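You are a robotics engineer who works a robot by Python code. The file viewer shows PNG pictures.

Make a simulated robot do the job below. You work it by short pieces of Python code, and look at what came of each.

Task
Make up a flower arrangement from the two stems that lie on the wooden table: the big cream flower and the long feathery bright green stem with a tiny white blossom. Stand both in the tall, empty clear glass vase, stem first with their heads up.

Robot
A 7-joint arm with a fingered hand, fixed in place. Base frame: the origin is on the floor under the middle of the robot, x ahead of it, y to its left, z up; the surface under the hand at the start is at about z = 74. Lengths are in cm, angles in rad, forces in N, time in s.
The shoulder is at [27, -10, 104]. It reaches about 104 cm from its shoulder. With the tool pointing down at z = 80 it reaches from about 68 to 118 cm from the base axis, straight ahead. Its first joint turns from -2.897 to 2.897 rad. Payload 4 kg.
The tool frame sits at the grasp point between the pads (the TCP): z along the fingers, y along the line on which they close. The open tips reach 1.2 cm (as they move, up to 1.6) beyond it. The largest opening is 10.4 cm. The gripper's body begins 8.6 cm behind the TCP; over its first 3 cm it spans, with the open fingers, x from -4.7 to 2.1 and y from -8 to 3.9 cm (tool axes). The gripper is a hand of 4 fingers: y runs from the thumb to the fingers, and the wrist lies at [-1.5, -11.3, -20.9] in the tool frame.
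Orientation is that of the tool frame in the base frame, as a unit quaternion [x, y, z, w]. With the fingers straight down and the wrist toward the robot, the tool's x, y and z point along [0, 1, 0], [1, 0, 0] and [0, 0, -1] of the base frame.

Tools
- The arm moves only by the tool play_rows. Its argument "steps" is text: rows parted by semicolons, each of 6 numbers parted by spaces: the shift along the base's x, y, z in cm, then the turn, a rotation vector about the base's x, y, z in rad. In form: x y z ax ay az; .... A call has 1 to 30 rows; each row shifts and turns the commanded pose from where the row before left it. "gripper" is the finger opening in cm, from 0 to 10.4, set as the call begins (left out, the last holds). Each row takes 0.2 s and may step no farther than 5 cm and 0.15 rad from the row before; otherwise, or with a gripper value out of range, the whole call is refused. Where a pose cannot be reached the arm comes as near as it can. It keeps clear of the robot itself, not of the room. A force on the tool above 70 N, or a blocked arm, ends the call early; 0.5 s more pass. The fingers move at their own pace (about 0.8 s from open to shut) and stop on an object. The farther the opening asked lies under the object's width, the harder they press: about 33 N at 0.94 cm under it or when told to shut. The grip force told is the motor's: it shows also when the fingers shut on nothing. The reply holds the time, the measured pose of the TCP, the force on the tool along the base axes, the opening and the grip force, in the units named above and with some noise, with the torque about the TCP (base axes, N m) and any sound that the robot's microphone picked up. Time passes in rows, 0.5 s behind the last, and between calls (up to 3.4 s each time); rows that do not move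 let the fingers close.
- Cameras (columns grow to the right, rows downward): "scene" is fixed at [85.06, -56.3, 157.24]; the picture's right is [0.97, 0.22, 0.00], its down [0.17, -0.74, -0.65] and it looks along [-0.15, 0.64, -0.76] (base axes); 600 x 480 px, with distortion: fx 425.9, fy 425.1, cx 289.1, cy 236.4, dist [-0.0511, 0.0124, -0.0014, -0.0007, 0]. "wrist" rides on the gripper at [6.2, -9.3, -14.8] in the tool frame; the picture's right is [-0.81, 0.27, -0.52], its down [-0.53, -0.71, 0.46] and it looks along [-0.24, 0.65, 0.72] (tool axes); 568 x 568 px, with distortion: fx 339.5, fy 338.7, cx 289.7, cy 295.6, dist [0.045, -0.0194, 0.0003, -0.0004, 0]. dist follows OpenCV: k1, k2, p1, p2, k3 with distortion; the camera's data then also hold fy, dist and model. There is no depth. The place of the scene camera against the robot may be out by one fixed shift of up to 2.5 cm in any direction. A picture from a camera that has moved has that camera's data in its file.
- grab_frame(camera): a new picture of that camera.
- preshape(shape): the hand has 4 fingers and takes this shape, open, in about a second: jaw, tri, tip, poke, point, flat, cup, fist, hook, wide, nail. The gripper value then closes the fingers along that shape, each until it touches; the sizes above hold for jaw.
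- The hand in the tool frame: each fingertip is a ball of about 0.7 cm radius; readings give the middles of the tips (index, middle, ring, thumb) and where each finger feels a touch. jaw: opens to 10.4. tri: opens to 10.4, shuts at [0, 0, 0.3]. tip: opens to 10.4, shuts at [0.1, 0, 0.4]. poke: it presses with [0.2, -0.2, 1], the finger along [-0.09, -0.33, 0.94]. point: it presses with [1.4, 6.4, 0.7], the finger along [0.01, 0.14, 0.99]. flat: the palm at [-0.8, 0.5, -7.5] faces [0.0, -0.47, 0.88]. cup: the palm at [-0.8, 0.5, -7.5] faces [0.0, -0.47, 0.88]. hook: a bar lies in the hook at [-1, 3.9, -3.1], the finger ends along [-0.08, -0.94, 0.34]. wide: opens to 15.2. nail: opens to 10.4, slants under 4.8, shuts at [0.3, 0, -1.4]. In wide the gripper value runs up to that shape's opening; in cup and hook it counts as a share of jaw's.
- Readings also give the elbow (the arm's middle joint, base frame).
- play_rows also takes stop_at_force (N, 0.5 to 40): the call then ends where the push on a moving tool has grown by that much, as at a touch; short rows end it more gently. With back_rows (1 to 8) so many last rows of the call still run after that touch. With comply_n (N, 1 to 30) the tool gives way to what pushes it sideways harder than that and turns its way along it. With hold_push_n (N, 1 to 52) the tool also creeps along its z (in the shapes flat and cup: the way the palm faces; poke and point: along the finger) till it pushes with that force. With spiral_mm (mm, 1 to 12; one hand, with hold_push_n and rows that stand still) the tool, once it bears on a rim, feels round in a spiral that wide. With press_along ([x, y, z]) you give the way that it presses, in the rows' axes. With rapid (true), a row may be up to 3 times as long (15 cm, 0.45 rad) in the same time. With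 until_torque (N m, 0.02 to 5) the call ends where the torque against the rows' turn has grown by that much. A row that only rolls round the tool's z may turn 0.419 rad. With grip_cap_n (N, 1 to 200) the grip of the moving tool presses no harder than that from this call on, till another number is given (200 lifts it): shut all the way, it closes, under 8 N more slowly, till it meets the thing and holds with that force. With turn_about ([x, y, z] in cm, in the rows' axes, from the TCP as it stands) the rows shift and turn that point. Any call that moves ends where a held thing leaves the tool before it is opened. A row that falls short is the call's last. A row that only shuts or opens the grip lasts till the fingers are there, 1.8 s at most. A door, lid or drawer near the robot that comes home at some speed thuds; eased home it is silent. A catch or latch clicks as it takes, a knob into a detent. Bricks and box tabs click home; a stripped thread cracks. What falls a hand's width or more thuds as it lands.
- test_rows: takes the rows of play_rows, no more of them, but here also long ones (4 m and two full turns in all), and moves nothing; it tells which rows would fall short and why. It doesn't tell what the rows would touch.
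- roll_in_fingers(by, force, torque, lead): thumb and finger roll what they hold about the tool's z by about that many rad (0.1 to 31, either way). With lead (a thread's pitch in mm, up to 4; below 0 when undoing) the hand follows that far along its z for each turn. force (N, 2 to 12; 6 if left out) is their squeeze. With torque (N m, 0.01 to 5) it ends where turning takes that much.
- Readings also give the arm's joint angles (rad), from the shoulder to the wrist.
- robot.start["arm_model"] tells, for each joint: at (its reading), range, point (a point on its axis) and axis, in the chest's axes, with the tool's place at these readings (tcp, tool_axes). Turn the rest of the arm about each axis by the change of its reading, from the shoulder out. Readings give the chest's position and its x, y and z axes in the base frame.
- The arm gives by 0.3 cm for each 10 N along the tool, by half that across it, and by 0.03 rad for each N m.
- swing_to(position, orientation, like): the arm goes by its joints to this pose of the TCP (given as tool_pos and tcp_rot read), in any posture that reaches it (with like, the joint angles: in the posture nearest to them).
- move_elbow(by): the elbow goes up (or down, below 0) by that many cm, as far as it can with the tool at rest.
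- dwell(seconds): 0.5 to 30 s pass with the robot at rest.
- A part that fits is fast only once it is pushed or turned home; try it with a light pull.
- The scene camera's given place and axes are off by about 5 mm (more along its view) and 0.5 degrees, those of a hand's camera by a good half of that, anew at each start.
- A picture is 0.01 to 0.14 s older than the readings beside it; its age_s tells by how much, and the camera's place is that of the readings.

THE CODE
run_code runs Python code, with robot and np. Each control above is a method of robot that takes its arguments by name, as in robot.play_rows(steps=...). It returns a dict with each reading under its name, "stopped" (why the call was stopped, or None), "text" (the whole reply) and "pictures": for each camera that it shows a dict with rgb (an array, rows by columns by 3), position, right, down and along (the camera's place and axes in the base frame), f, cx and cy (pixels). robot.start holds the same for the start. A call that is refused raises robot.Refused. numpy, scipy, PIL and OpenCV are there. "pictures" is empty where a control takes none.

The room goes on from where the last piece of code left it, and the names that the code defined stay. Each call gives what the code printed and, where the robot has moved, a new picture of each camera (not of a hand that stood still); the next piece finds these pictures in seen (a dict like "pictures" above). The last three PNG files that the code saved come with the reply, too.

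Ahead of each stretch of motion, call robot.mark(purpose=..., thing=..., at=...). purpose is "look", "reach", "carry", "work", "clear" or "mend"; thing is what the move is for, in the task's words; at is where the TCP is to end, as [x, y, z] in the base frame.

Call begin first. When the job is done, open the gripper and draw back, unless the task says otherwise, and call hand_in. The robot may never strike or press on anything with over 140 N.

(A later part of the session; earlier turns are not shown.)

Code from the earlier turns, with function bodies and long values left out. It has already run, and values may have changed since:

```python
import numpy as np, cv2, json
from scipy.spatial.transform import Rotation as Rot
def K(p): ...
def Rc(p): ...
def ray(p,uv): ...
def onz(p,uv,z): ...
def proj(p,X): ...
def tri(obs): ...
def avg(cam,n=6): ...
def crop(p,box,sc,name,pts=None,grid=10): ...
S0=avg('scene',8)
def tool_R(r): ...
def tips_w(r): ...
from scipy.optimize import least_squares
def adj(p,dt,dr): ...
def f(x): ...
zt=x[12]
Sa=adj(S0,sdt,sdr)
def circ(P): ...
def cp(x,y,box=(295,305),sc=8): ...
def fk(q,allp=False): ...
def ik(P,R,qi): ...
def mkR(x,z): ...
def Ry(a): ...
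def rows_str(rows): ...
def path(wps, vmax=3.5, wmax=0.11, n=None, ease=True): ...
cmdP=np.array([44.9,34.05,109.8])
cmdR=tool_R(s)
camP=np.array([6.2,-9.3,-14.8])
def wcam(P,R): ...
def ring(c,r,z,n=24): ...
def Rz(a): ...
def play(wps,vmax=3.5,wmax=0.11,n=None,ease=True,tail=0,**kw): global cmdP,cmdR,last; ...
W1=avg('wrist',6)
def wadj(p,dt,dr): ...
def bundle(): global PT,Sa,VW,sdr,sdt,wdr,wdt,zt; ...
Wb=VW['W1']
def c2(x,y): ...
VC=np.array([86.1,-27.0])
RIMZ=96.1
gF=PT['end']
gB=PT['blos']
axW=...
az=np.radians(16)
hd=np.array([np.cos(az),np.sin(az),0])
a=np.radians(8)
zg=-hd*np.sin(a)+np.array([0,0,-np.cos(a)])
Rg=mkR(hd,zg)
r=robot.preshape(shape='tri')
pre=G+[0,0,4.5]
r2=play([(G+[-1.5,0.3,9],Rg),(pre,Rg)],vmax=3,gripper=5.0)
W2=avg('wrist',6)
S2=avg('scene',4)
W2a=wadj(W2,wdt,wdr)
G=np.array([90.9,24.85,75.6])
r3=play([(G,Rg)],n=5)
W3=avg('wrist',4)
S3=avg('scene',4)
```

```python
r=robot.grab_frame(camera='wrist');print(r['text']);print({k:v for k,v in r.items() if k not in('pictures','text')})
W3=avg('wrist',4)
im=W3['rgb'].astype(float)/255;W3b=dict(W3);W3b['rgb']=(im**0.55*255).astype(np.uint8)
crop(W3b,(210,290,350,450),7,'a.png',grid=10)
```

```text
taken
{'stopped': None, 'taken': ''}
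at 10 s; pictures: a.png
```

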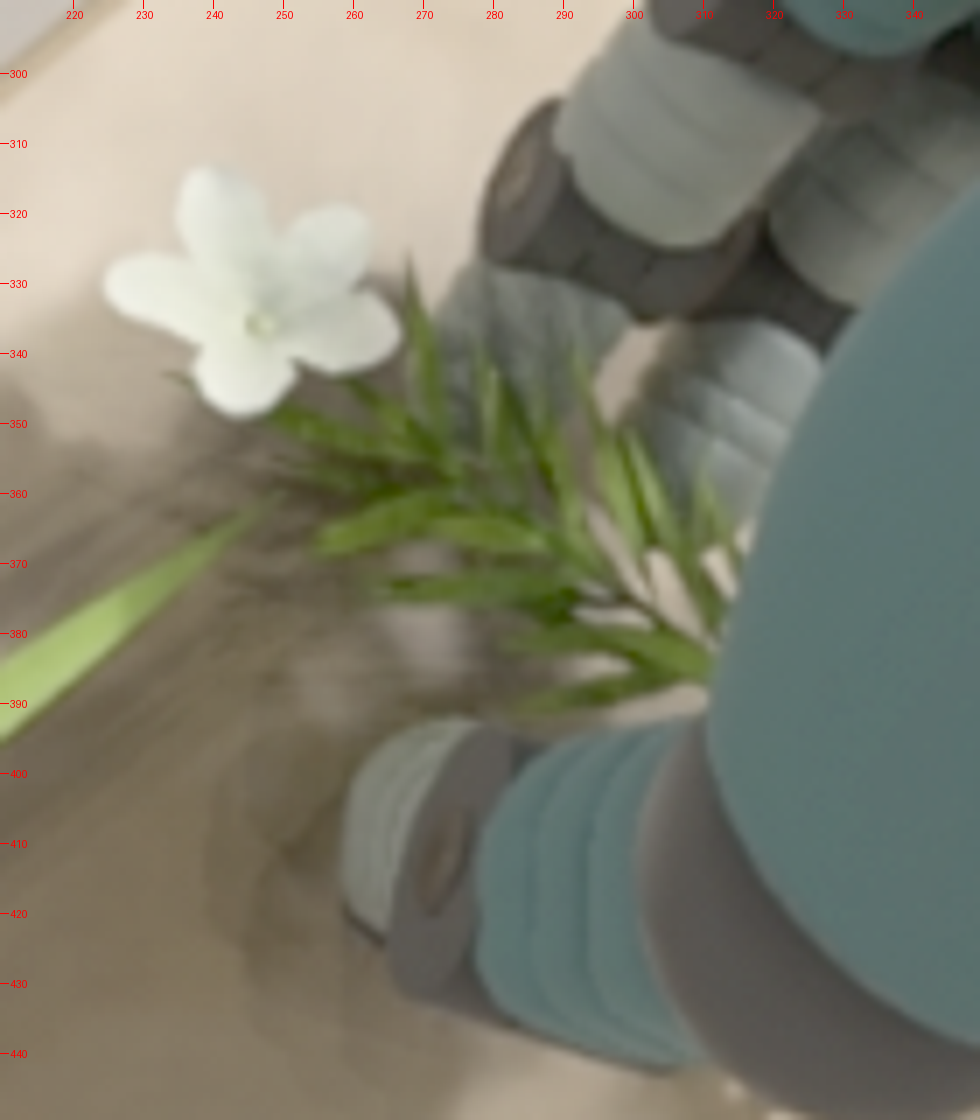

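```python
r5=robot.dwell(seconds=0.5);print(r5['text']);print(tips_w(r5).round(2))
def gam(p,g=0.55):
    q=dict(p);q['rgb']=((p['rgb']/255.)**g*255).astype(np.uint8);return q
W4=avg('wrist',4);S4=avg('scene',4)
crop(gam(W4),(210,290,350,450),7,'a.png',grid=10)
crop(S4,(320,170,430,240),9,'b.png',grid=10)
```

```text
time: 10.9
tool_pos: [90.79, 24.87, 75.68]
tcp_rot: [0.988, 0.14, -0.071, 0.013]
contact_force: [0.4, 0.0, -0.7]
mean force: [-0.2, -0.13, -0.33]
torque: [0.01, -0.01, -0.02]
gripper_width: 1.22
grasp_force: 0.9
shape: tri
fingertips: [[0.92, 0.52, 0.51], [-0.82, 0.71, 0.43], [-2.42, -0.71, -5.48], [0.02, -2.42, 0.25]]
touch: [[0.81, 0.49, -1.15], -, -, [-0.04, -2.36, -1.6]]
joint angles: [-0.733, 1.332, -0.272, 0.731, -0.3, 1.447, 1.953]
elbow: [59.0, 17.45, 110.33]
chest position: [27.23, 0.13, 103.98]
chest axes: [[1.0, 0.0, -0.002], [0.0, 1.0, -0.0005], [0.002, 0.0005, 1.0]]
[[91.74 24.6  75.05]
 [90.15 23.94 75.38]
 [89.04 25.14 81.45]
 [90.1  27.19 75.42]]
at 11 s; pictures: scene, wrist, a.png, b.png
```

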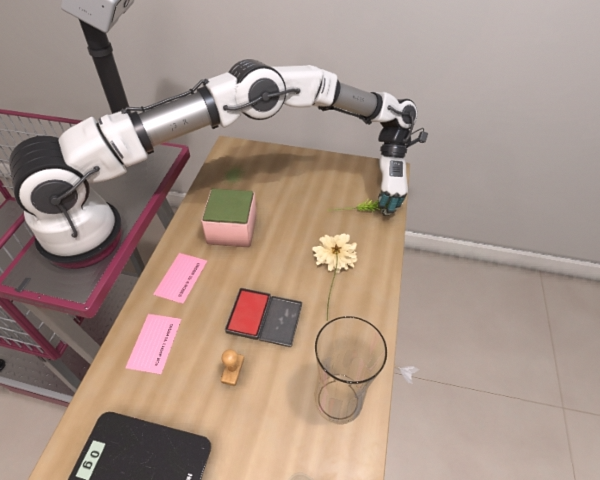

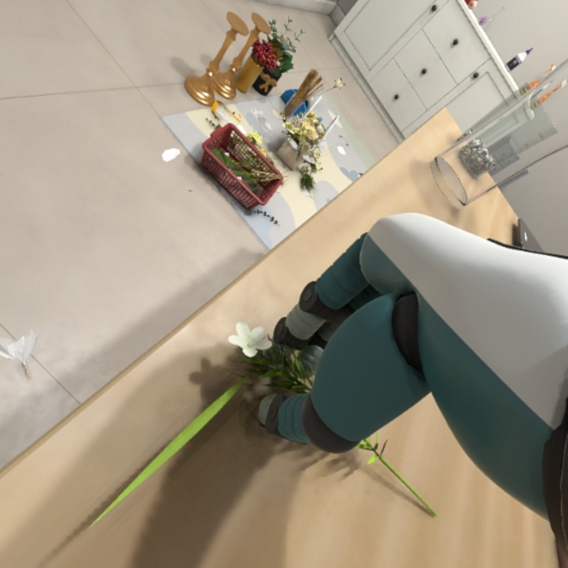

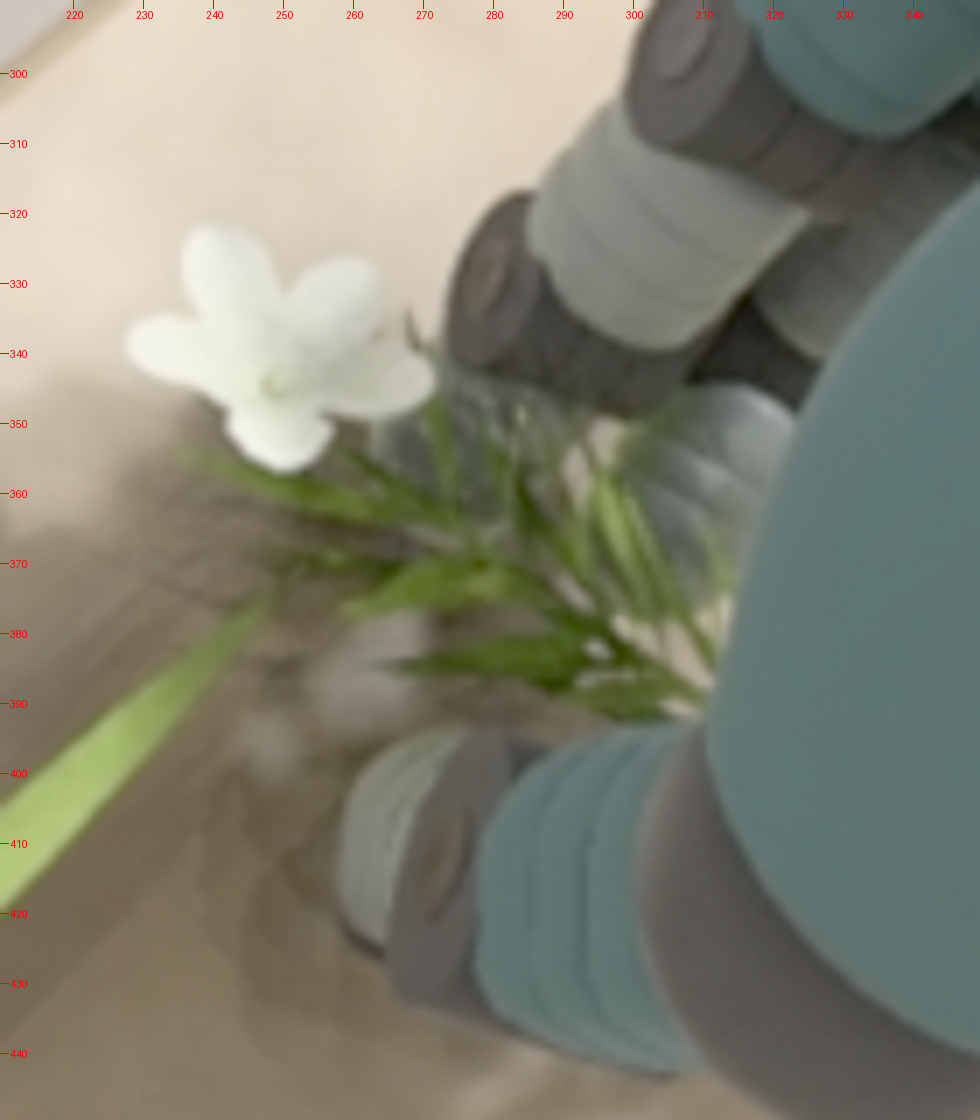

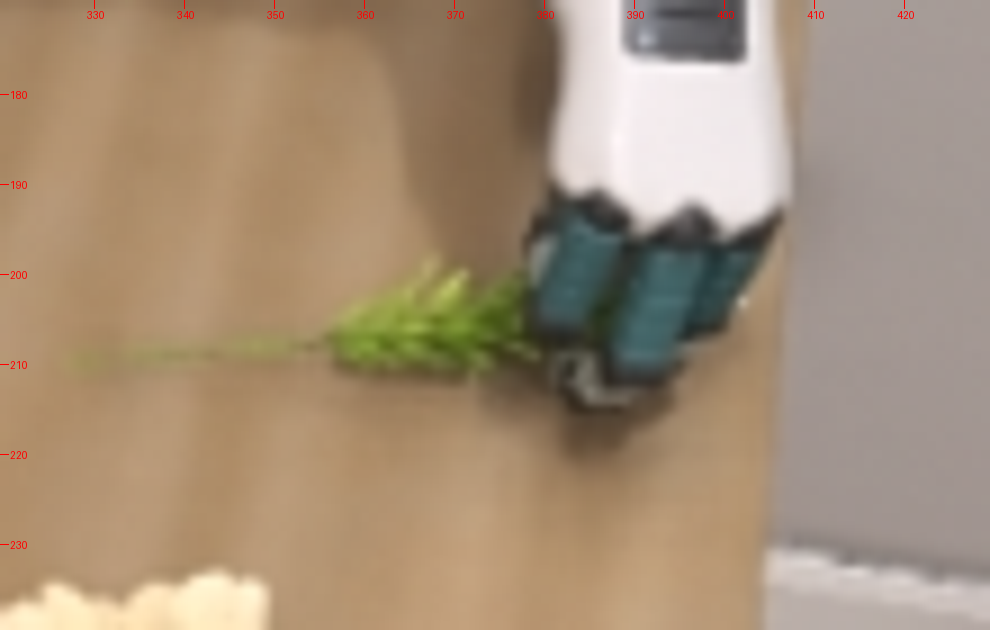

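```python
r6=robot.dwell(seconds=0.7);print(r6['text'])
W5=avg('wrist',4);S5=avg('scene',4)
print('leaf base',tri([(Sa,(395,205.5)),(W2a,(201,377)),(Wb,(51,304.5))]))
print('leaf tip',tri([(Sa,(401.7,191.5)),(W2a,(49,475)),(VW['W0'],(271.5,230))]))
crop(gam(W5),(210,290,350,450),7,'a.png',grid=10)
crop(S5,(320,170,430,240),9,'b.png',grid=10)
```

```text
time: 11.6
tool_pos: [90.79, 24.87, 75.68]
tcp_rot: [0.988, 0.14, -0.071, 0.013]
contact_force: [0.6, 0.1, -0.2]
mean force: [0.21, -0.16, -0.22]
torque: [-0.02, -0.02, 0.0]
gripper_width: 1.03
grasp_force: 4.4
shape: tri
fingertips: [[1.01, 0.44, 0.41], [-0.9, 0.5, 0.26], [-2.43, -0.74, -5.95], [0.03, -2.05, 0.13]]
touch: [[0.97, 0.6, -1.17], [-0.82, 0.87, -0.65], -, [0.05, -2.2, -1.71]]
joint angles: [-0.733, 1.332, -0.272, 0.731, -0.3, 1.447, 1.953]
elbow: [59.0, 17.45, 110.33]
chest position: [27.23, 0.13, 103.98]
chest axes: [[1.0, 0.0, -0.002], [0.0, 1.0, -0.0005], [0.002, 0.0005, 1.0]]
leaf base (array([92.86580866, 26.45917998, 75.43627136]), array([0.07, 0.09, 0.08]))
leaf tip (array([94.47662479, 33.54453787, 74.23240364]), array([0.06, 0.34, 0.36]))
at 12 s; pictures: scene, wrist, a.png, b.png
```

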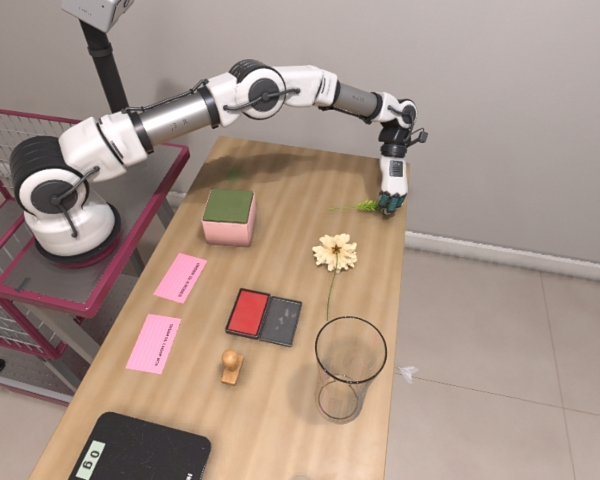

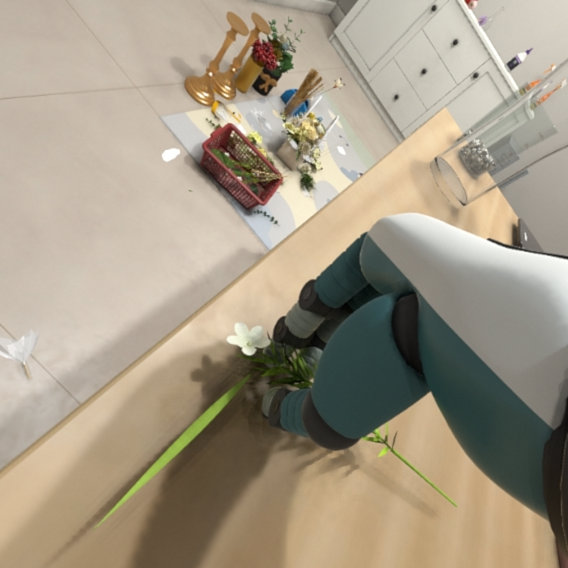

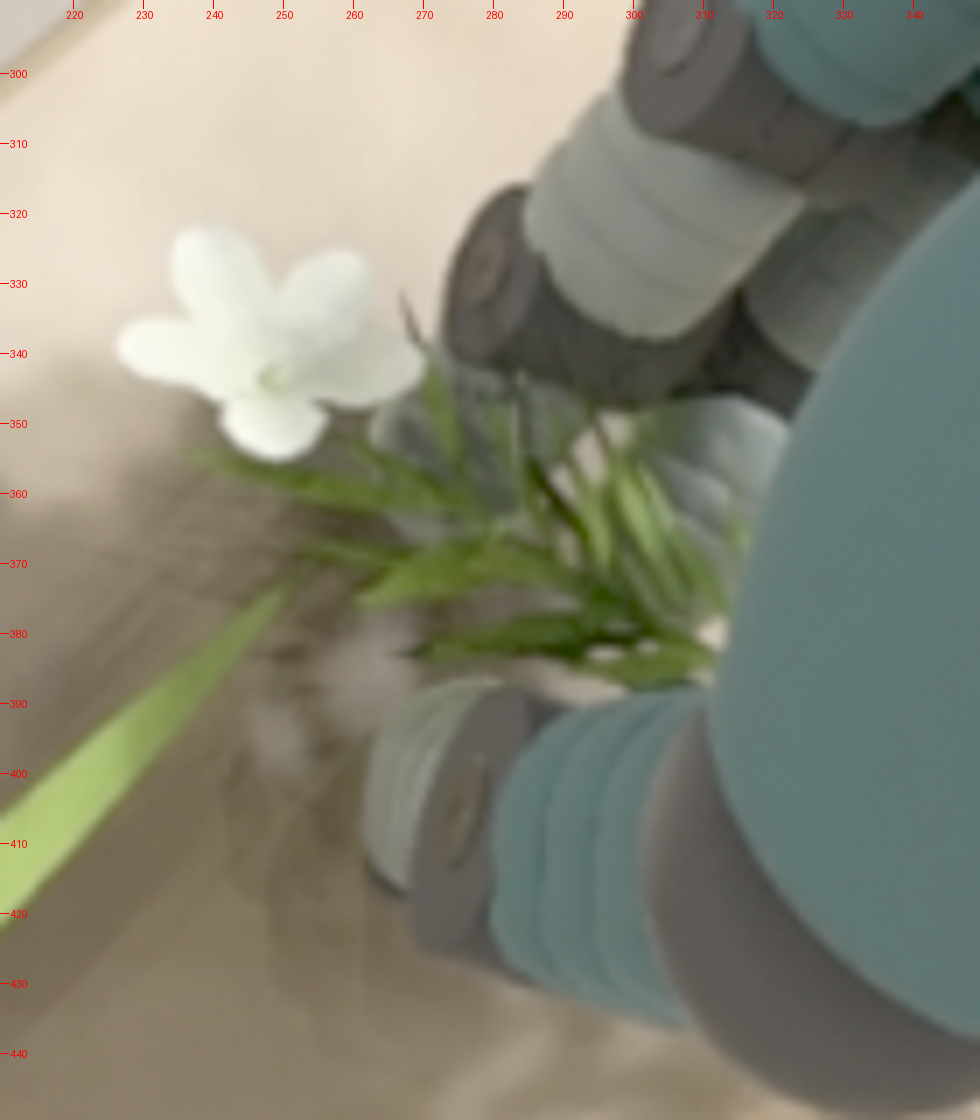

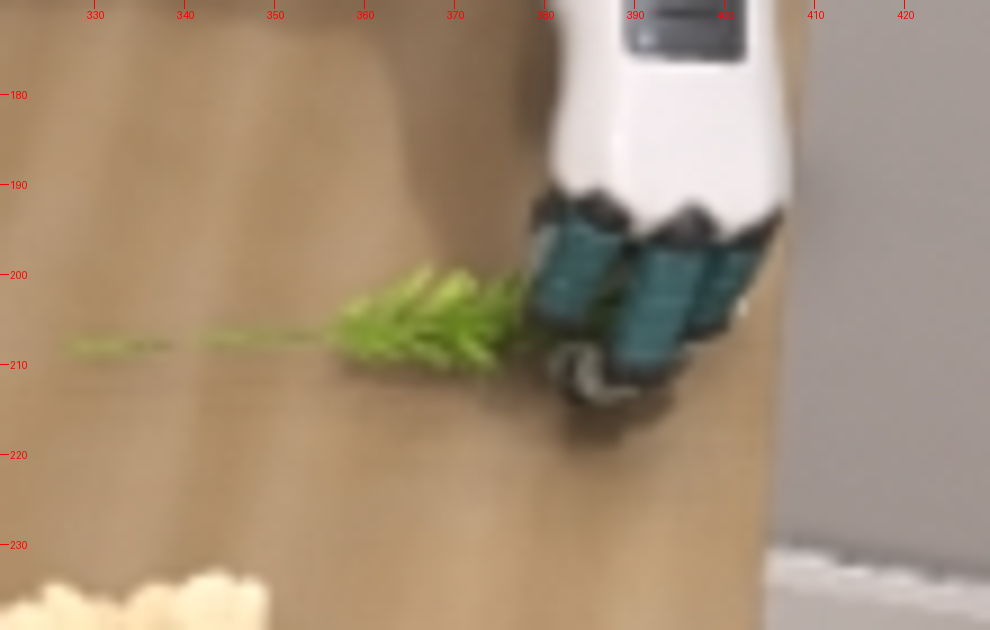

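```python
GM=np.array([gF,gB,[92.87,26.46,75.44],[94.48,33.54,74.23],[83.1,23.12,74.95]])  # foot, blossom, leaf base, leaf tip, first needles
Gax=np.array([gF,[79.4,22.55,74.65],[83.1,23.12,74.95],[85.35,23.5,75.2],[87.4,23.85,75.4],[89.1,24.35,75.45],[90.7,24.8,75.5],[92.0,25.3,75.6],gB])
def rigid(model,ob,init=None):
    c=model.mean(0)
    def f(x):
        X=(model-c)@Rot.from_rotvec(x[3:]).as_matrix().T+c+x[:3]
        return np.concatenate([proj(p,X[i])[0]-u for p,i,u in ob])
    o=least_squares(f,np.zeros(6) if init is None else init);R=Rot.from_rotvec(o.x[3:]).as_matrix()
    print('res',o.fun.round(1));return R,c+o.x[:3]-R@c
W5a=wadj(W5,wdt,wdr)
Ro,to=rigid(GM,[(W5a,0,(457.5,506.5)),(W5a,1,(248,339.5)),(W5a,2,(250.5,372)),(W5a,3,(96,528)),(W5a,4,(385,444)),(Sa,0,(326.5,208))])
P5=W5['position']-tool_R(r6)@camP;R5=tool_R(r6)
GMt=((GM@Ro.T+to)-P5)@R5;Gaxt=((Gax@Ro.T+to)-P5)@R5
print((GM@Ro.T+to).round(2));print(GMt.round(2));print(Gaxt.round(2))
# vase wall profile from the wrist silhouette
edgeL=[c2(*a) for a in [(262,675),(340,605),(440,522),(540,425),(600,360),(680,275),(762,185)]]
edgeR=[c2(*a) for a in [(425,870),(510,800),(600,728),(700,652),(790,598),(880,545),(970,495)]]
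def rad(p,u):
    d=ray(p,u);o=np.array(p['position']);t=((VC-o[:2])@d[:2])/(d[:2]@d[:2]);X=o+t*d;return round(X[2]-zt,1),round(np.linalg.norm(X[:2]-VC),2)
print([rad(Wb,u) for u in edgeL]);print([rad(Wb,u) for u in edgeR])
crop(W2,(390,50,568,240),5.5,'a.png',grid=10,pts=np.vstack([proj(W2a,ring(VC,5.34,RIMZ)),proj(W2a,ring(VC,3.7,zt+.6))]))
crop(S5,(360,70,450,230),7,'b.png',grid=10)
```

```text
res [-2.2 -1.9 -4.   0.1  3.  -0.1  0.1 -0.6  3.3  3.   1.3 -1.2]
[[75.71 21.61 75.76]
 [93.96 27.18 77.56]
 [92.55 27.54 77.03]
 [93.45 34.82 77.57]
 [83.09 23.44 76.28]]
[[-15.3   -1.25   2.28]
 [  3.32  -1.5   -2.24]
 [  2.15  -2.24  -1.54]
 [  4.93  -8.99  -2.53]
 [ -7.86  -0.94   0.68]]
[[-15.3   -1.25   2.28]
 [-11.54  -1.14   1.44]
 [ -7.86  -0.94   0.68]
 [ -5.63  -0.84   0.15]
 [ -3.6   -0.75  -0.31]
 [ -1.86  -0.91  -0.64]
 [ -0.23  -1.04  -0.95]
 [  1.1   -1.26  -1.29]
 [  3.32  -1.5   -2.24]]
[(np.float64(0.3), np.float64(4.57)), (np.float64(4.2), np.float64(4.5)), (np.float64(8.6), np.float64(4.26)), (np.float64(12.9), np.float64(4.36)), (np.float64(15.4), np.float64(4.56)), (np.float64(18.5), np.float64(4.77)), (np.float64(21.4), np.float64(5.04))]
[(np.float64(0.8), np.float64(4.63)), (np.float64(4.9), np.float64(4.47)), (np.float64(8.9), np.float64(4.38)), (np.float64(12.9), np.float64(4.39)), (np.float64(16.0), np.float64(4.75)), (np.float64(18.8), np.float64(5.11)), (np.float64(21.4), np.float64(5.51))]
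at 12 s; pictures: a.png, b.png
```

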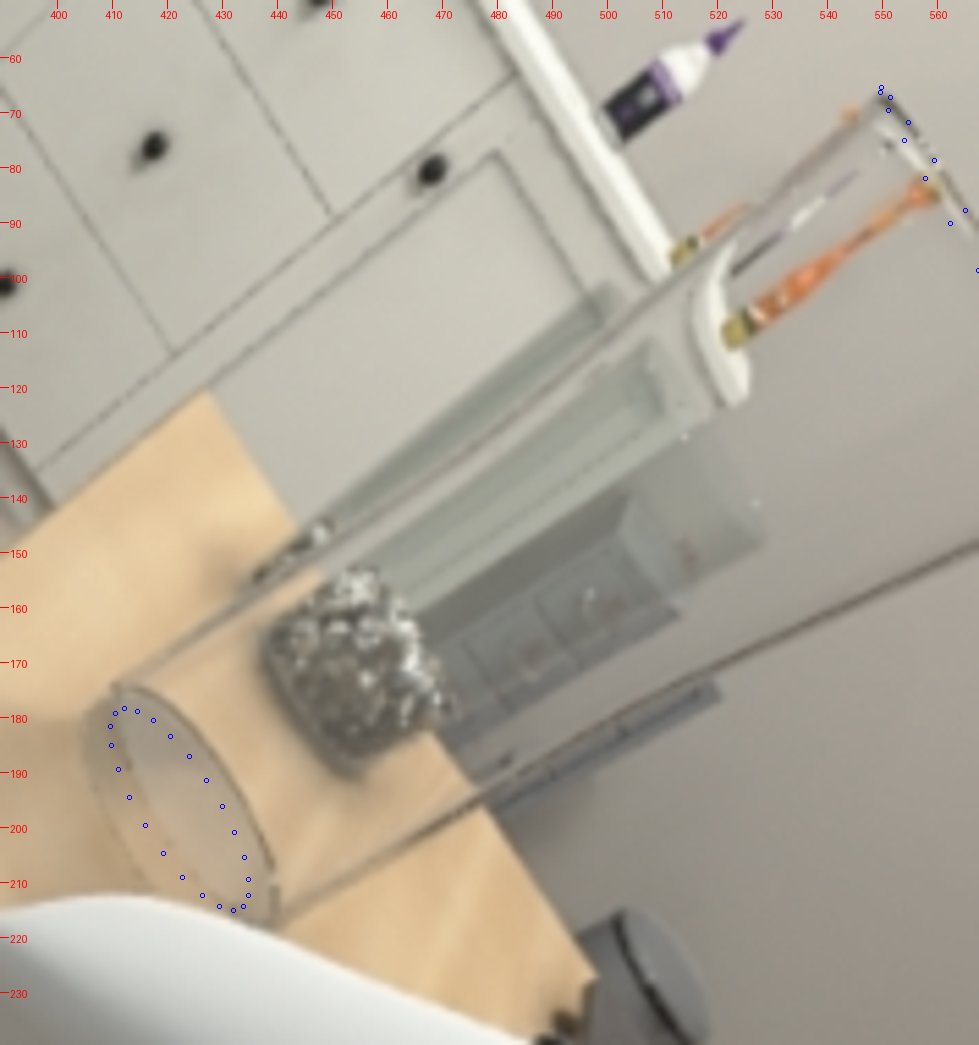

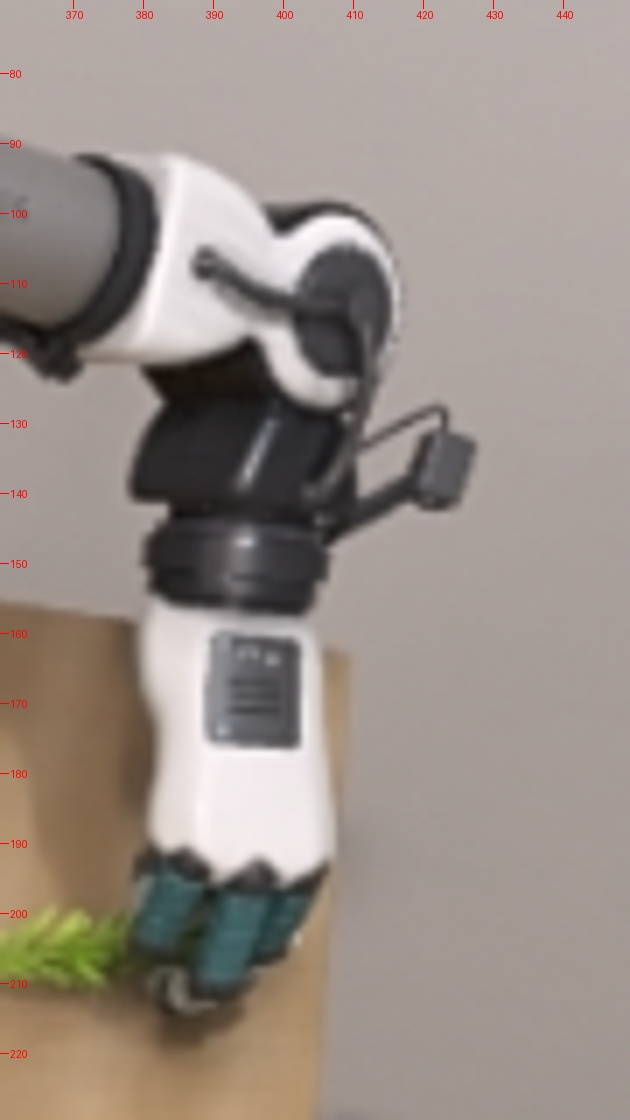

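```python
prof_z=np.array([0,4.5,9,13,16,19,22.]);prof_r=np.array([4.6,4.5,4.3,4.37,4.65,4.97,5.45])
wz=np.linspace(0,22,89);wr=np.interp(wz,prof_z,prof_r)-0.15
def walld(X):  # distance from points to the glass
    X=np.atleast_2d(X);r=np.linalg.norm(X[:,:2]-VC,axis=1);z=X[:,2]-zt
    return np.sqrt((r[:,None]-wr[None])**2+(z[:,None]-wz[None])**2).min(1)-0.15
def chain(pts,rs,n=6):
    o=[]
    for i in range(len(pts)-1):
        for t in np.linspace(0,1,n): o.append(np.r_[np.array(pts[i])*(1-t)+np.array(pts[i+1])*t,rs[i]*(1-t)+rs[i+1]*t])
    return np.array(o)
def handmodel(w):
    h=w/2+0.75
    H=[chain([(-3.2,2.4,-8),(-3.6,2.8,-3.2),(-3.0,-0.3,-3.4),(-2.43,-0.74,-5.9)],[1.2,1.05,.9,.75]),
       chain([(-0.8,2.6,-8),(-0.9,3.2+h*.55,-3.6),(-0.9,h+1.1,-1.1),(-0.9,h,0.3)],[1.1,1,.85,.75]),
       chain([(1.3,2.4,-8),(1.1,3.0+h*.55,-3.8),(1.0,h+1.1,-1.1),(0.9,h,0.4)],[1.1,1,.85,.75]),
       chain([(0,-4.5,-9),(0,-3.3-h*.35,-4.3),(0,-h-0.9,-1.6),(0,-h-.3,0.2)],[2,1.2,1,.75]),
       chain([(-3.2,2.4,-8),(-3.2,-3,-15)],[1.5,1.5]),chain([(-3.2,-0.5,-8),(-3.2,-6,-12.5)],[1.5,1.5]),
       chain([(-1.5,-6,-14),(-1.5,-11.3,-20.9)],[3.8,4.5])]
    return np.vstack(H)
Hc,Ho=handmodel(1.0),handmodel(6.0)
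def hclear(P,R,H): return (walld(H[:,:3]@R.T+P)-H[:,3])
def poseR(yaw,phi,roll):
    h=np.array([np.cos(yaw),np.sin(yaw),0]);z=h*np.cos(phi)-np.array([0,0,1.])*np.sin(phi)
    return mkR([0,0,1],z)@Rot.from_rotvec([0,0,roll]).as_matrix()
Gs=chain([p for p in Gaxt],[.15,.15,.5,1.5,1.6,1.5,1.4,1.3,1.0],4)
Gl=chain([GMt[2],GMt[3]],[.2,.2],8)
def inside(P,R,Sp):
    X=Sp[:,:3]@R.T+P;r=np.linalg.norm(X[:,:2]-VC,axis=1);z=X[:,2]-zt
    d=walld(X);out=(r>np.interp(z,wz,wr))&(z<22);return np.where(out,-d,d)-Sp[:,3]
from scipy.optimize import minimize
for leafmax in (20,8,7,6,5):
  best=None
  for init in ([2,0,3,.5,0],[0,-2,5,.4,0],[3,1,2,.7,-.2]):
    def un(x): return np.r_[VC+x[:2],RIMZ+x[2]],poseR(0,x[3],x[4])
    def con(x):
        P,R=un(x);lt=GMt[3]@R.T+P
        return np.r_[hclear(P,R,Hc)-.8,hclear(P,R,Ho)-.8,inside(P,R,Gs)-.3,inside(P,R,Gl)-.3,leafmax-np.linalg.norm(lt[:2]-VC)]
    o=minimize(lambda x:(Gaxt[4]@un(x)[1].T+un(x)[0])[2],init,constraints={'type':'ineq','fun':con},method='SLSQP',bounds=[(-6,6),(-6,6),(-3,10),(0,1.2),(-.7,.7)])
    if con(o.x).min()>-.05 and (best is None or o.fun<best.fun): best=o
  P,R=un(best.x);print(leafmax,best.x.round(2),'foot',(GMt[0]@R.T+P-np.r_[VC,zt]).round(1),'mid z',round(best.fun-zt,1),'leaf',(GMt[[2,3]]@R.T+P-np.r_[VC,zt]).round(1).tolist())
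```

```text
20 [ 3.14  1.47  1.65  0.47 -0.07] foot [-1.8  1.7  8.9] mid z 20.6 leaf [[2.7, 3.9, 26.1], [2.8, 10.8, 28.6]]
8 [ 4.72 -1.35  2.87  0.38  0.22] foot [ 1.4  3.2 10.4] mid z 21.9 leaf [[4.2, 0.4, 27.8], [4.9, 6.4, 32.1]]
7 [ 3.8  -3.49  3.06  0.56 -0.03] foot [-2.4 -2.6 10.9] mid z 22.2 leaf [[3.6, -1.2, 27.7], [4.2, 5.6, 30.4]]
6 [ 3.06 -4.    3.14  0.54  0.04] foot [-2.8 -2.2 10.9] mid z 22.2 leaf [[2.9, -1.8, 27.8], [3.6, 4.8, 30.9]]
5 [ 2.12 -4.29  3.27  0.49  0.07] foot [-3.  -1.9 10.8] mid z 22.3 leaf [[1.9, -2.2, 28.0], [2.5, 4.3, 31.4]]
at 12 s; pictures: none, as the robot has not moved
```

```python
Rrel=poseR(0,0.52,0.05);Prel=np.r_[VC+[2.6,-4.1],RIMZ+3.3]
print(hclear(Prel,Rrel,Hc).min(),hclear(Prel,Rrel,Ho).min(),inside(Prel,Rrel,Gs).min())
Rhov=poseR(0,0.36,0.05);Phov=np.r_[VC+[0.3,-1.5],RIMZ+2.5]-Rhov@GMt[0];print(Phov)
sl=lambda A,B,t:(Rot.from_rotvec(t*Rot.from_matrix(B@A.T).as_rotvec())*Rot.from_matrix(A)).as_matrix()
wps=[(G+[-0.4,-0.2,6],Rg),(np.array([88.5,15,96.]),sl(Rg,Rhov,.35)),(np.array([88,-6,112.]),sl(Rg,Rhov,.8)),(Phov,Rhov)]
rows,PP,RR=path([(cmdP,cmdR)]+wps,3.2,0.09)
print(len(rows),np.linalg.norm(rows[:,:3],axis=1).max(),np.linalg.norm(rows[:,3:],axis=1).max())
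q=np.array(r6['joint angles'])
for p,r in list(zip(PP,RR)):
    R=r.as_matrix();q,e=ik(p,R,q);print(p.round(1),'foot',(R@GMt[0]+p).round(1),q.round(2),round(e,2))
print(robot.test_rows(steps=rows_str(rows))['text'])
```

```text
0.8898701001820963 0.8898701001820963 0.2440443515406169
[ 89.62475439 -30.50836141 113.65204334]
26 3.337235210949842 0.11018871256766526
[90.9 24.8 75.6] foot [75.7 21.8 75.5] [-0.73  1.35 -0.27  0.7  -0.3   1.45  1.95] 0.0
[90.8 24.8 76.7] foot [75.6 21.8 76.6] [-0.73  1.33 -0.27  0.72 -0.3   1.46  1.95] 0.0
[90.7 24.8 79.1] foot [75.5 21.7 79. ] [-0.73  1.29 -0.27  0.74 -0.3   1.48  1.93] 0.0
[90.5 24.6 82. ] foot [75.2 21.6 81.8] [-0.74  1.23 -0.28  0.79 -0.31  1.48  1.93] 0.0
[90.1 23.9 84.8] foot [74.9 20.9 84. ] [-0.76  1.15 -0.3   0.9  -0.32  1.43  1.96] 0.0
[89.7 22.4 87.5] foot [74.5 19.7 85.5] [-0.79  1.04 -0.33  1.05 -0.34  1.34  2.01] 0.0
[89.3 20.5 90.1] foot [74.3 18.1 86.7] [-0.82  0.95 -0.37  1.2  -0.37  1.23  2.09] 0.0
[88.9 18.3 92.5] foot [74.3 16.3 87.6] [-0.86  0.85 -0.42  1.35 -0.41  1.12  2.18] 0.0
[88.6 16.1 94.8] foot [74.5 14.5 88.4] [-0.91  0.78 -0.48  1.47 -0.46  1.02  2.28] 0.0
[88.5 14.  97.1] foot [75.1 12.9 89.2] [-0.96  0.72 -0.55  1.57 -0.52  0.94  2.39] 0.0
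[88.4 11.9 99.4] foot [75.8 11.2 90.3] [-1.01  0.67 -0.62  1.66 -0.58  0.87  2.48] 0.0
[ 88.3   9.7 101.8] foot [76.5  9.3 91.6] [-1.06  0.62 -0.69  1.73 -0.64  0.81  2.57] 0.0
[ 88.2   7.3 104.1] foot [77.3  7.2 93.1] [-1.1   0.58 -0.77  1.79 -0.71  0.75  2.66] 0.0
[ 88.1   4.8 106.3] foot [78.   5.  94.6] [-1.14  0.54 -0.84  1.85 -0.78  0.7   2.74] 0.0
[ 88.1   2.3 108.3] foot [78.8  2.7 95.9] [-1.18  0.5  -0.92  1.9  -0.85  0.66  2.81] 0.0
[ 88.   -0.3 110. ] foot [79.5  0.4 97.1] [-1.21  0.48 -1.    1.94 -0.93  0.61  2.89] 0.0
[ 88.   -3.  111.2] foot [80.1 -2.1 97.9] [-1.24  0.47 -1.08  1.98 -1.    0.55  2.97] 0.0
[ 88.   -5.7 112. ] foot [80.8 -4.7 98.3] [-1.3   0.53 -1.24  2.02 -0.98  0.42  2.98] 0.0
[ 88.   -8.5 112.3] foot [81.4 -7.3 98.4] [-1.32  0.61 -1.37  2.06 -0.94  0.28  2.98] 0.0
[ 88.1 -11.3 112.6] foot [ 82.  -10.   98.4] [-1.3   0.68 -1.45  2.09 -0.91  0.16  2.98] 0.0
[ 88.3 -14.3 112.9] foot [ 82.6 -12.8  98.5] [-1.26  0.74 -1.51  2.11 -0.88  0.04  2.98] 0.0
[ 88.5 -17.3 113.2] foot [ 83.3 -15.7  98.6] [-1.2   0.79 -1.56  2.13 -0.85 -0.08  2.98] 0.0
[ 88.7 -20.4 113.4] foot [ 84.  -18.7  98.7] [-1.13  0.84 -1.58  2.13 -0.82 -0.19  2.97] 0.0
[ 89.  -23.6 113.5] foot [ 84.7 -21.8  98.7] [-1.05  0.88 -1.6   2.13 -0.78 -0.29  2.96] 0.0
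[ 89.3 -26.8 113.6] foot [ 85.5 -25.   98.7] [-0.96  0.91 -1.6   2.13 -0.73 -0.38  2.95] 0.0
[ 89.5 -29.3 113.6] foot [ 86.1 -27.4  98.6] [-0.89  0.94 -1.59  2.12 -0.7  -0.44  2.94] 0.0
[ 89.6 -30.5 113.7] foot [ 86.4 -28.5  98.6] [-0.86  0.95 -1.59  2.11 -0.68 -0.47  2.93] 0.0
every row is in reach
fingertips at the last pose, as now bent (base frame): [[90.2, -30.9, 114.5], [89.4, -30.9, 112.7], [83.0, -29.6, 113.5], [89.7, -28.4, 113.7]]
at 12 s; pictures: scene, wrist
```

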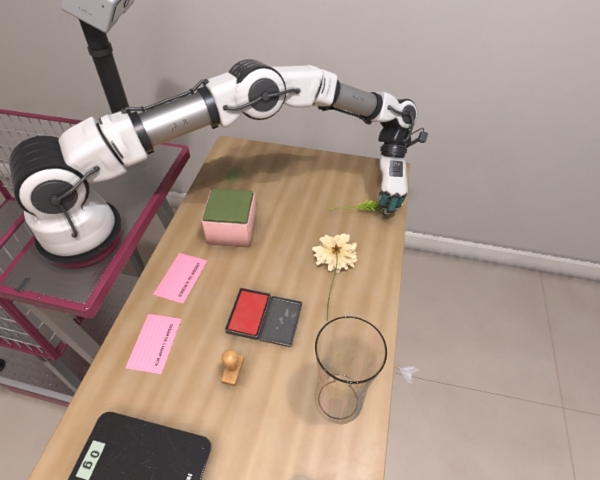

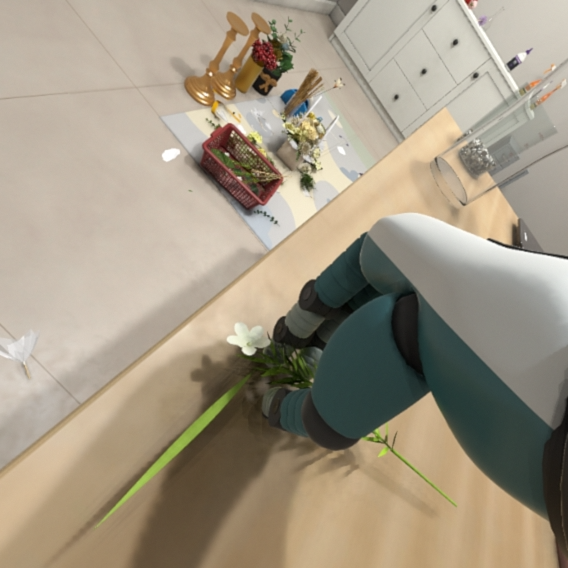

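```python
def plan1(yaw,mid=(.35,.8)):
    Z=Rz(yaw);C=np.r_[VC,0]
    Rr,Pr=Z@Rrel,Z@(Prel-C)+C;Rh,Ph=Z@Rhov,Z@(Phov-C)+C
    wps=[(G+[-0.4,-0.2,6],Rg),(np.array([88,15,96.]),sl(Rg,Rh,mid[0])),(np.array([(88+Ph[0])/2-.5,-6,112.]),sl(Rg,Rh,mid[1])),(Ph,Rh)]
    return wps,(Pr,Rr)
for yaw in (-1.5,-1.2,-.9,-.6,-.3,0,.3,.6,.9,1.2):
    wps,rel=plan1(yaw)
    rows,PP,RR=path([(cmdP,cmdR)]+wps+[rel],3.2,0.09)
    q=np.array(r6['joint angles']);Q=[];E=0
    for p,r in zip(PP,RR):
        q,e=ik(p,r.as_matrix(),q);Q.append(q);E=max(E,e)
    Q=np.array(Q);pts=fk(q,True)[2]
    print(yaw,len(rows),'end',q.round(2),'j7max',Q[:,6].max().round(2),'j6min',Q[:,5].min().round(2),'travel',np.abs(np.diff(Q,axis=0)).sum().round(1),round(E,2),pts[3].round(0),pts[5].round(0))
```

```text
-1.5 36 end [-0.64  1.3  -1.34  1.44  0.11  1.42  2.98] j7max 2.98 j6min 1.42 travel 5.8 0.0 [ 62.  12. 115.] [ 92. -11. 109.]
-1.2 34 end [-0.73  1.17 -1.25  1.64 -0.07  1.06  2.98] j7max 2.98 j6min 1.06 travel 6.0 0.0 [ 59.  14. 119.] [ 87.  -9. 109.]
-0.9 33 end [-0.79  1.09 -1.23  1.83 -0.23  0.69  2.98] j7max 2.98 j6min 0.69 travel 6.7 0.0 [ 56.  14. 123.] [ 82. -10. 109.]
-0.6 31 end [-0.83  1.05 -1.27  1.99 -0.39  0.3   2.98] j7max 2.98 j6min 0.3 travel 7.8 0.0 [ 55.  15. 124.] [ 77. -12. 109.]
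-0.3 31 end [-0.83  1.09 -1.35  2.11 -0.53 -0.12  2.98] j7max 2.98 j6min -0.12 travel 8.9 0.0 [ 56.  15. 123.] [ 73. -15. 109.]
0 30 end [-0.77  1.17 -1.43  2.17 -0.56 -0.57  2.9 ] j7max 2.98 j6min -0.57 travel 10.2 0.0 [ 58.  14. 120.] [ 70. -20. 109.]
0.3 30 end [-0.63  1.07 -1.36  2.17 -0.55 -0.89  2.62] j7max 2.94 j6min -0.89 travel 11.2 0.0 [ 60.   9. 124.] [ 69. -25. 109.]
0.6 29 end [-0.39  0.85 -1.12  2.11 -0.7  -1.05  2.3 ] j7max 2.55 j6min -1.05 travel 10.3 0.0 [ 59.  -1. 131.] [ 69. -30. 109.]
0.9 29 end [-0.01  0.67 -0.68  1.99 -1.   -1.04  2.07] j7max 2.33 j6min -1.04 travel 9.2 0.0 [ 56. -12. 135.] [ 70. -35. 109.]
1.2 29 end [ 1.39  1.23  1.38  1.83 -0.79  0.2   0.75] j7max 1.97 j6min -0.01 travel 12.6 0.0 [ 38. -49. 118.] [ 73. -39. 109.]
at 12 s; pictures: none, as the robot has not moved
```

```python
for yaw in (0.6,):
    wps,rel=plan1(yaw)
    rows,PP,RR=path([(cmdP,cmdR)]+wps,3.2,0.09)
    q=np.array(r6['joint angles'])
    for p,r in zip(PP,RR):
        R=r.as_matrix();q,e=ik(p,R,q);print(p.round(1),'foot',(R@GMt[0]+p).round(1),q.round(2),fk(q,True)[2][3].round(0))
    print(len(rows),np.linalg.norm(rows[:,:3],axis=1).max(),np.linalg.norm(rows[:,3:],axis=1).max())
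    print(robot.test_rows(steps=rows_str(rows))['text'])
    rows2=path([wps[-1],rel],n=4,ease=False)[0]
    print(robot.test_rows(steps=rows_str(np.vstack([rows,rows2])))['text'])
```

```text
[90.9 24.8 75.6] foot [75.7 21.8 75.5] [-0.73  1.35 -0.27  0.7  -0.3   1.45  1.95] [ 59.  17. 110.]
[90.8 24.8 76.7] foot [75.6 21.8 76.6] [-0.73  1.33 -0.27  0.72 -0.3   1.46  1.95] [ 59.  17. 110.]
[90.7 24.8 79.1] foot [75.5 21.7 79. ] [-0.73  1.29 -0.27  0.74 -0.3   1.48  1.93] [ 59.  17. 112.]
[90.5 24.6 82.1] foot [75.2 21.5 81.9] [-0.74  1.23 -0.28  0.79 -0.31  1.48  1.93] [ 58.  17. 115.]
[90.  23.8 84.8] foot [74.9 20.7 84. ] [-0.76  1.13 -0.29  0.92 -0.32  1.4   1.95] [ 57.  17. 119.]
[89.5 22.4 87.5] foot [74.4 19.1 85.6] [-0.78  1.01 -0.31  1.1  -0.34  1.28  1.98] [ 55.  16. 123.]
[88.9 20.4 90.1] foot [74.1 17.  86.9] [-0.81  0.89 -0.34  1.29 -0.38  1.13  2.04] [ 52.  15. 128.]
[88.4 18.2 92.6] foot [74.  14.7 87.8] [-0.84  0.78 -0.39  1.46 -0.42  0.98  2.1 ] [ 50.  13. 132.]
[88.  16.  94.9] foot [74.3 12.5 88.6] [-0.87  0.69 -0.44  1.6  -0.48  0.83  2.17] [ 47.  12. 135.]
[88.  13.9 97.2] foot [75.  10.6 89.4] [-0.91  0.61 -0.51  1.71 -0.55  0.7   2.24] [ 45.  10. 137.]
[88.  11.8 99.5] foot [75.8  8.6 90.6] [-0.95  0.55 -0.58  1.81 -0.62  0.58  2.31] [ 43.   9. 139.]
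[ 88.1   9.5 101.9] foot [76.6  6.5 91.9] [-0.99  0.49 -0.67  1.88 -0.7   0.47  2.38] [ 41.   8. 140.]
[ 88.2   7.1 104.2] foot [77.5  4.3 93.4] [-1.04  0.44 -0.77  1.95 -0.78  0.37  2.45] [ 40.   6. 141.]
[ 88.4   4.6 106.5] foot [78.4  2.1 94.8] [-1.1   0.41 -0.89  2.   -0.86  0.27  2.51] [ 38.   6. 142.]
[ 88.5   2.1 108.4] foot [79.3 -0.3 96.2] [-1.16  0.4  -1.03  2.04 -0.92  0.16  2.55] [ 37.   5. 142.]
[ 88.7  -0.6 110.1] foot [80.1 -2.7 97.3] [-1.21  0.41 -1.18  2.07 -0.93  0.04  2.56] [ 37.   6. 142.]
[ 88.8  -3.3 111.3] foot [80.9 -5.2 98.1] [-1.23  0.43 -1.29  2.1  -0.91 -0.09  2.54] [ 37.   6. 142.]
[ 89.  -6. 112.] foot [81.7 -7.7 98.4] [-1.21  0.46 -1.36  2.12 -0.88 -0.21  2.51] [ 37.   7. 142.]
[ 89.2  -8.8 112.4] foot [ 82.4 -10.2  98.5] [-1.15  0.48 -1.38  2.14 -0.85 -0.33  2.48] [ 39.   7. 141.]
[ 89.4 -11.7 112.7] foot [ 83.2 -12.9  98.6] [-1.07  0.49 -1.38  2.15 -0.84 -0.44  2.45] [ 40.   6. 141.]
[ 89.7 -14.7 113. ] foot [ 83.9 -15.7  98.7] [-0.97  0.49 -1.37  2.15 -0.84 -0.54  2.43] [ 42.   5. 141.]
[ 90.  -17.8 113.3] foot [ 84.7 -18.6  98.7] [-0.86  0.51 -1.34  2.14 -0.84 -0.63  2.42] [ 44.   4. 141.]
[ 90.3 -21.  113.5] foot [ 85.5 -21.6  98.7] [-0.74  0.53 -1.3   2.12 -0.85 -0.73  2.43] [ 46.   2. 140.]
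[ 90.6 -24.2 113.6] foot [ 86.3 -24.7  98.7] [-0.62  0.55 -1.26  2.09 -0.86 -0.83  2.43] [ 48.   0. 140.]
[ 90.9 -26.7 113.6] foot [ 86.9 -27.   98.6] [-0.53  0.58 -1.23  2.07 -0.86 -0.9   2.44] [ 50.  -1. 139.]
[ 91.  -27.9 113.7] foot [ 87.2 -28.1  98.6] [-0.49  0.59 -1.22  2.05 -0.86 -0.93  2.45] [ 51.  -2. 138.]
25 3.3568587501640472 0.10957640159678397
every row is in reach
fingertips at the last pose, as now bent (base frame): [[91.7, -27.8, 114.5], [91.1, -28.3, 112.7], [85.0, -30.8, 113.5], [89.9, -26.1, 113.7]]
every row is in reach
fingertips at the last pose, as now bent (base frame): [[91.3, -28.8, 100.1], [90.5, -29.4, 98.5], [84.6, -31.8, 100.3], [89.5, -27.1, 99.4]]
at 12 s; pictures: scene, wrist
```

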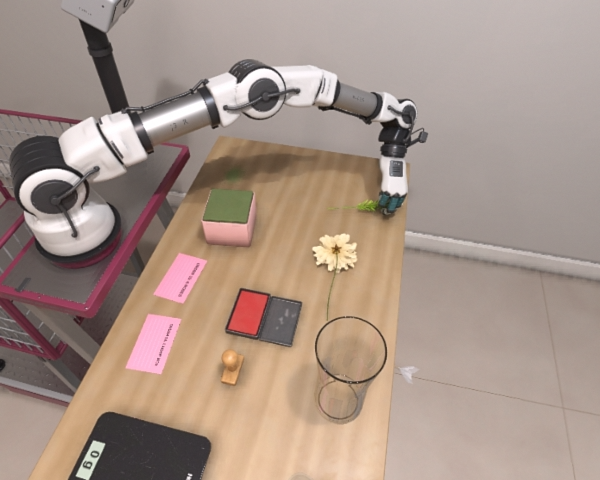

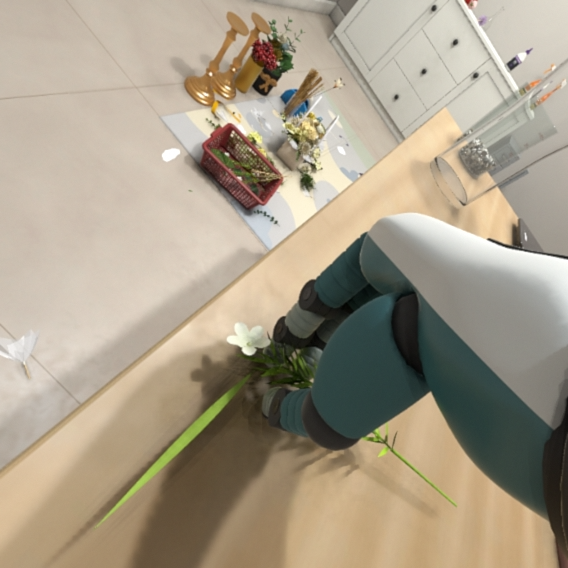

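```python
wps,(Prel1,Rrel1)=plan1(0.6)
robot.mark(purpose='carry',thing='feathery bright green stem',at=Prel1.round(1).tolist())
r7=play(wps,3.2,0.09)
W7=avg('wrist',4);S7=avg('scene',6);W7a=wadj(W7,wdt,wdr)
R7=tool_R(r7);P7=W7['position']-R7@camP;print(P7)
crop(S7,(260,190,450,430),5,'a.png',grid=10,pts=np.vstack([proj(Sa,GMt@R7.T+P7),proj(Sa,tips_w(r7))]))
crop(W7,(60,280,568,568),2.2,'b.png',grid=20,pts=np.vstack([proj(W7a,GMt@R7.T+P7),proj(W7a,ring(VC,5.34,RIMZ))]))
```

```text
time: 17.1
tool_pos: [90.77, -28.12, 113.47]
tcp_rot: [0.792, 0.223, 0.538, -0.18]
contact_force: [-0.1, -0.7, -0.4]
torque: [-0.01, -0.01, 0.02]
gripper_width: 0.93
grasp_force: 4.7
shape: tri
fingertips: [[0.86, 0.36, 0.44], [-0.9, 0.5, 0.26], [-2.5, -0.49, -6.42], [0.03, -2.05, 0.13]]
touch: [[0.92, 0.61, -1.24], [-0.78, 0.8, -0.62], -, [-0.13, -2.15, -1.78]]
joint angles: [-0.499, 0.59, -1.236, 2.063, -0.859, -0.937, 2.449]
elbow: [50.53, -1.7, 138.65]
joints allow a turn about the tool's z of: [0.349, -5.585]
chest position: [27.21, -0.06, 103.87]
chest axes: [[1.0, 0.0, -0.0018], [0.0, 1.0, 0.0009], [0.0018, -0.0009, 1.0]]
err [-0.22 -0.21 -0.18] [-0.003  0.002 -0.002]
[ 90.99044554 -28.17094154 113.46902806]
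at 17 s; pictures: scene, wrist, a.png, b.png
```

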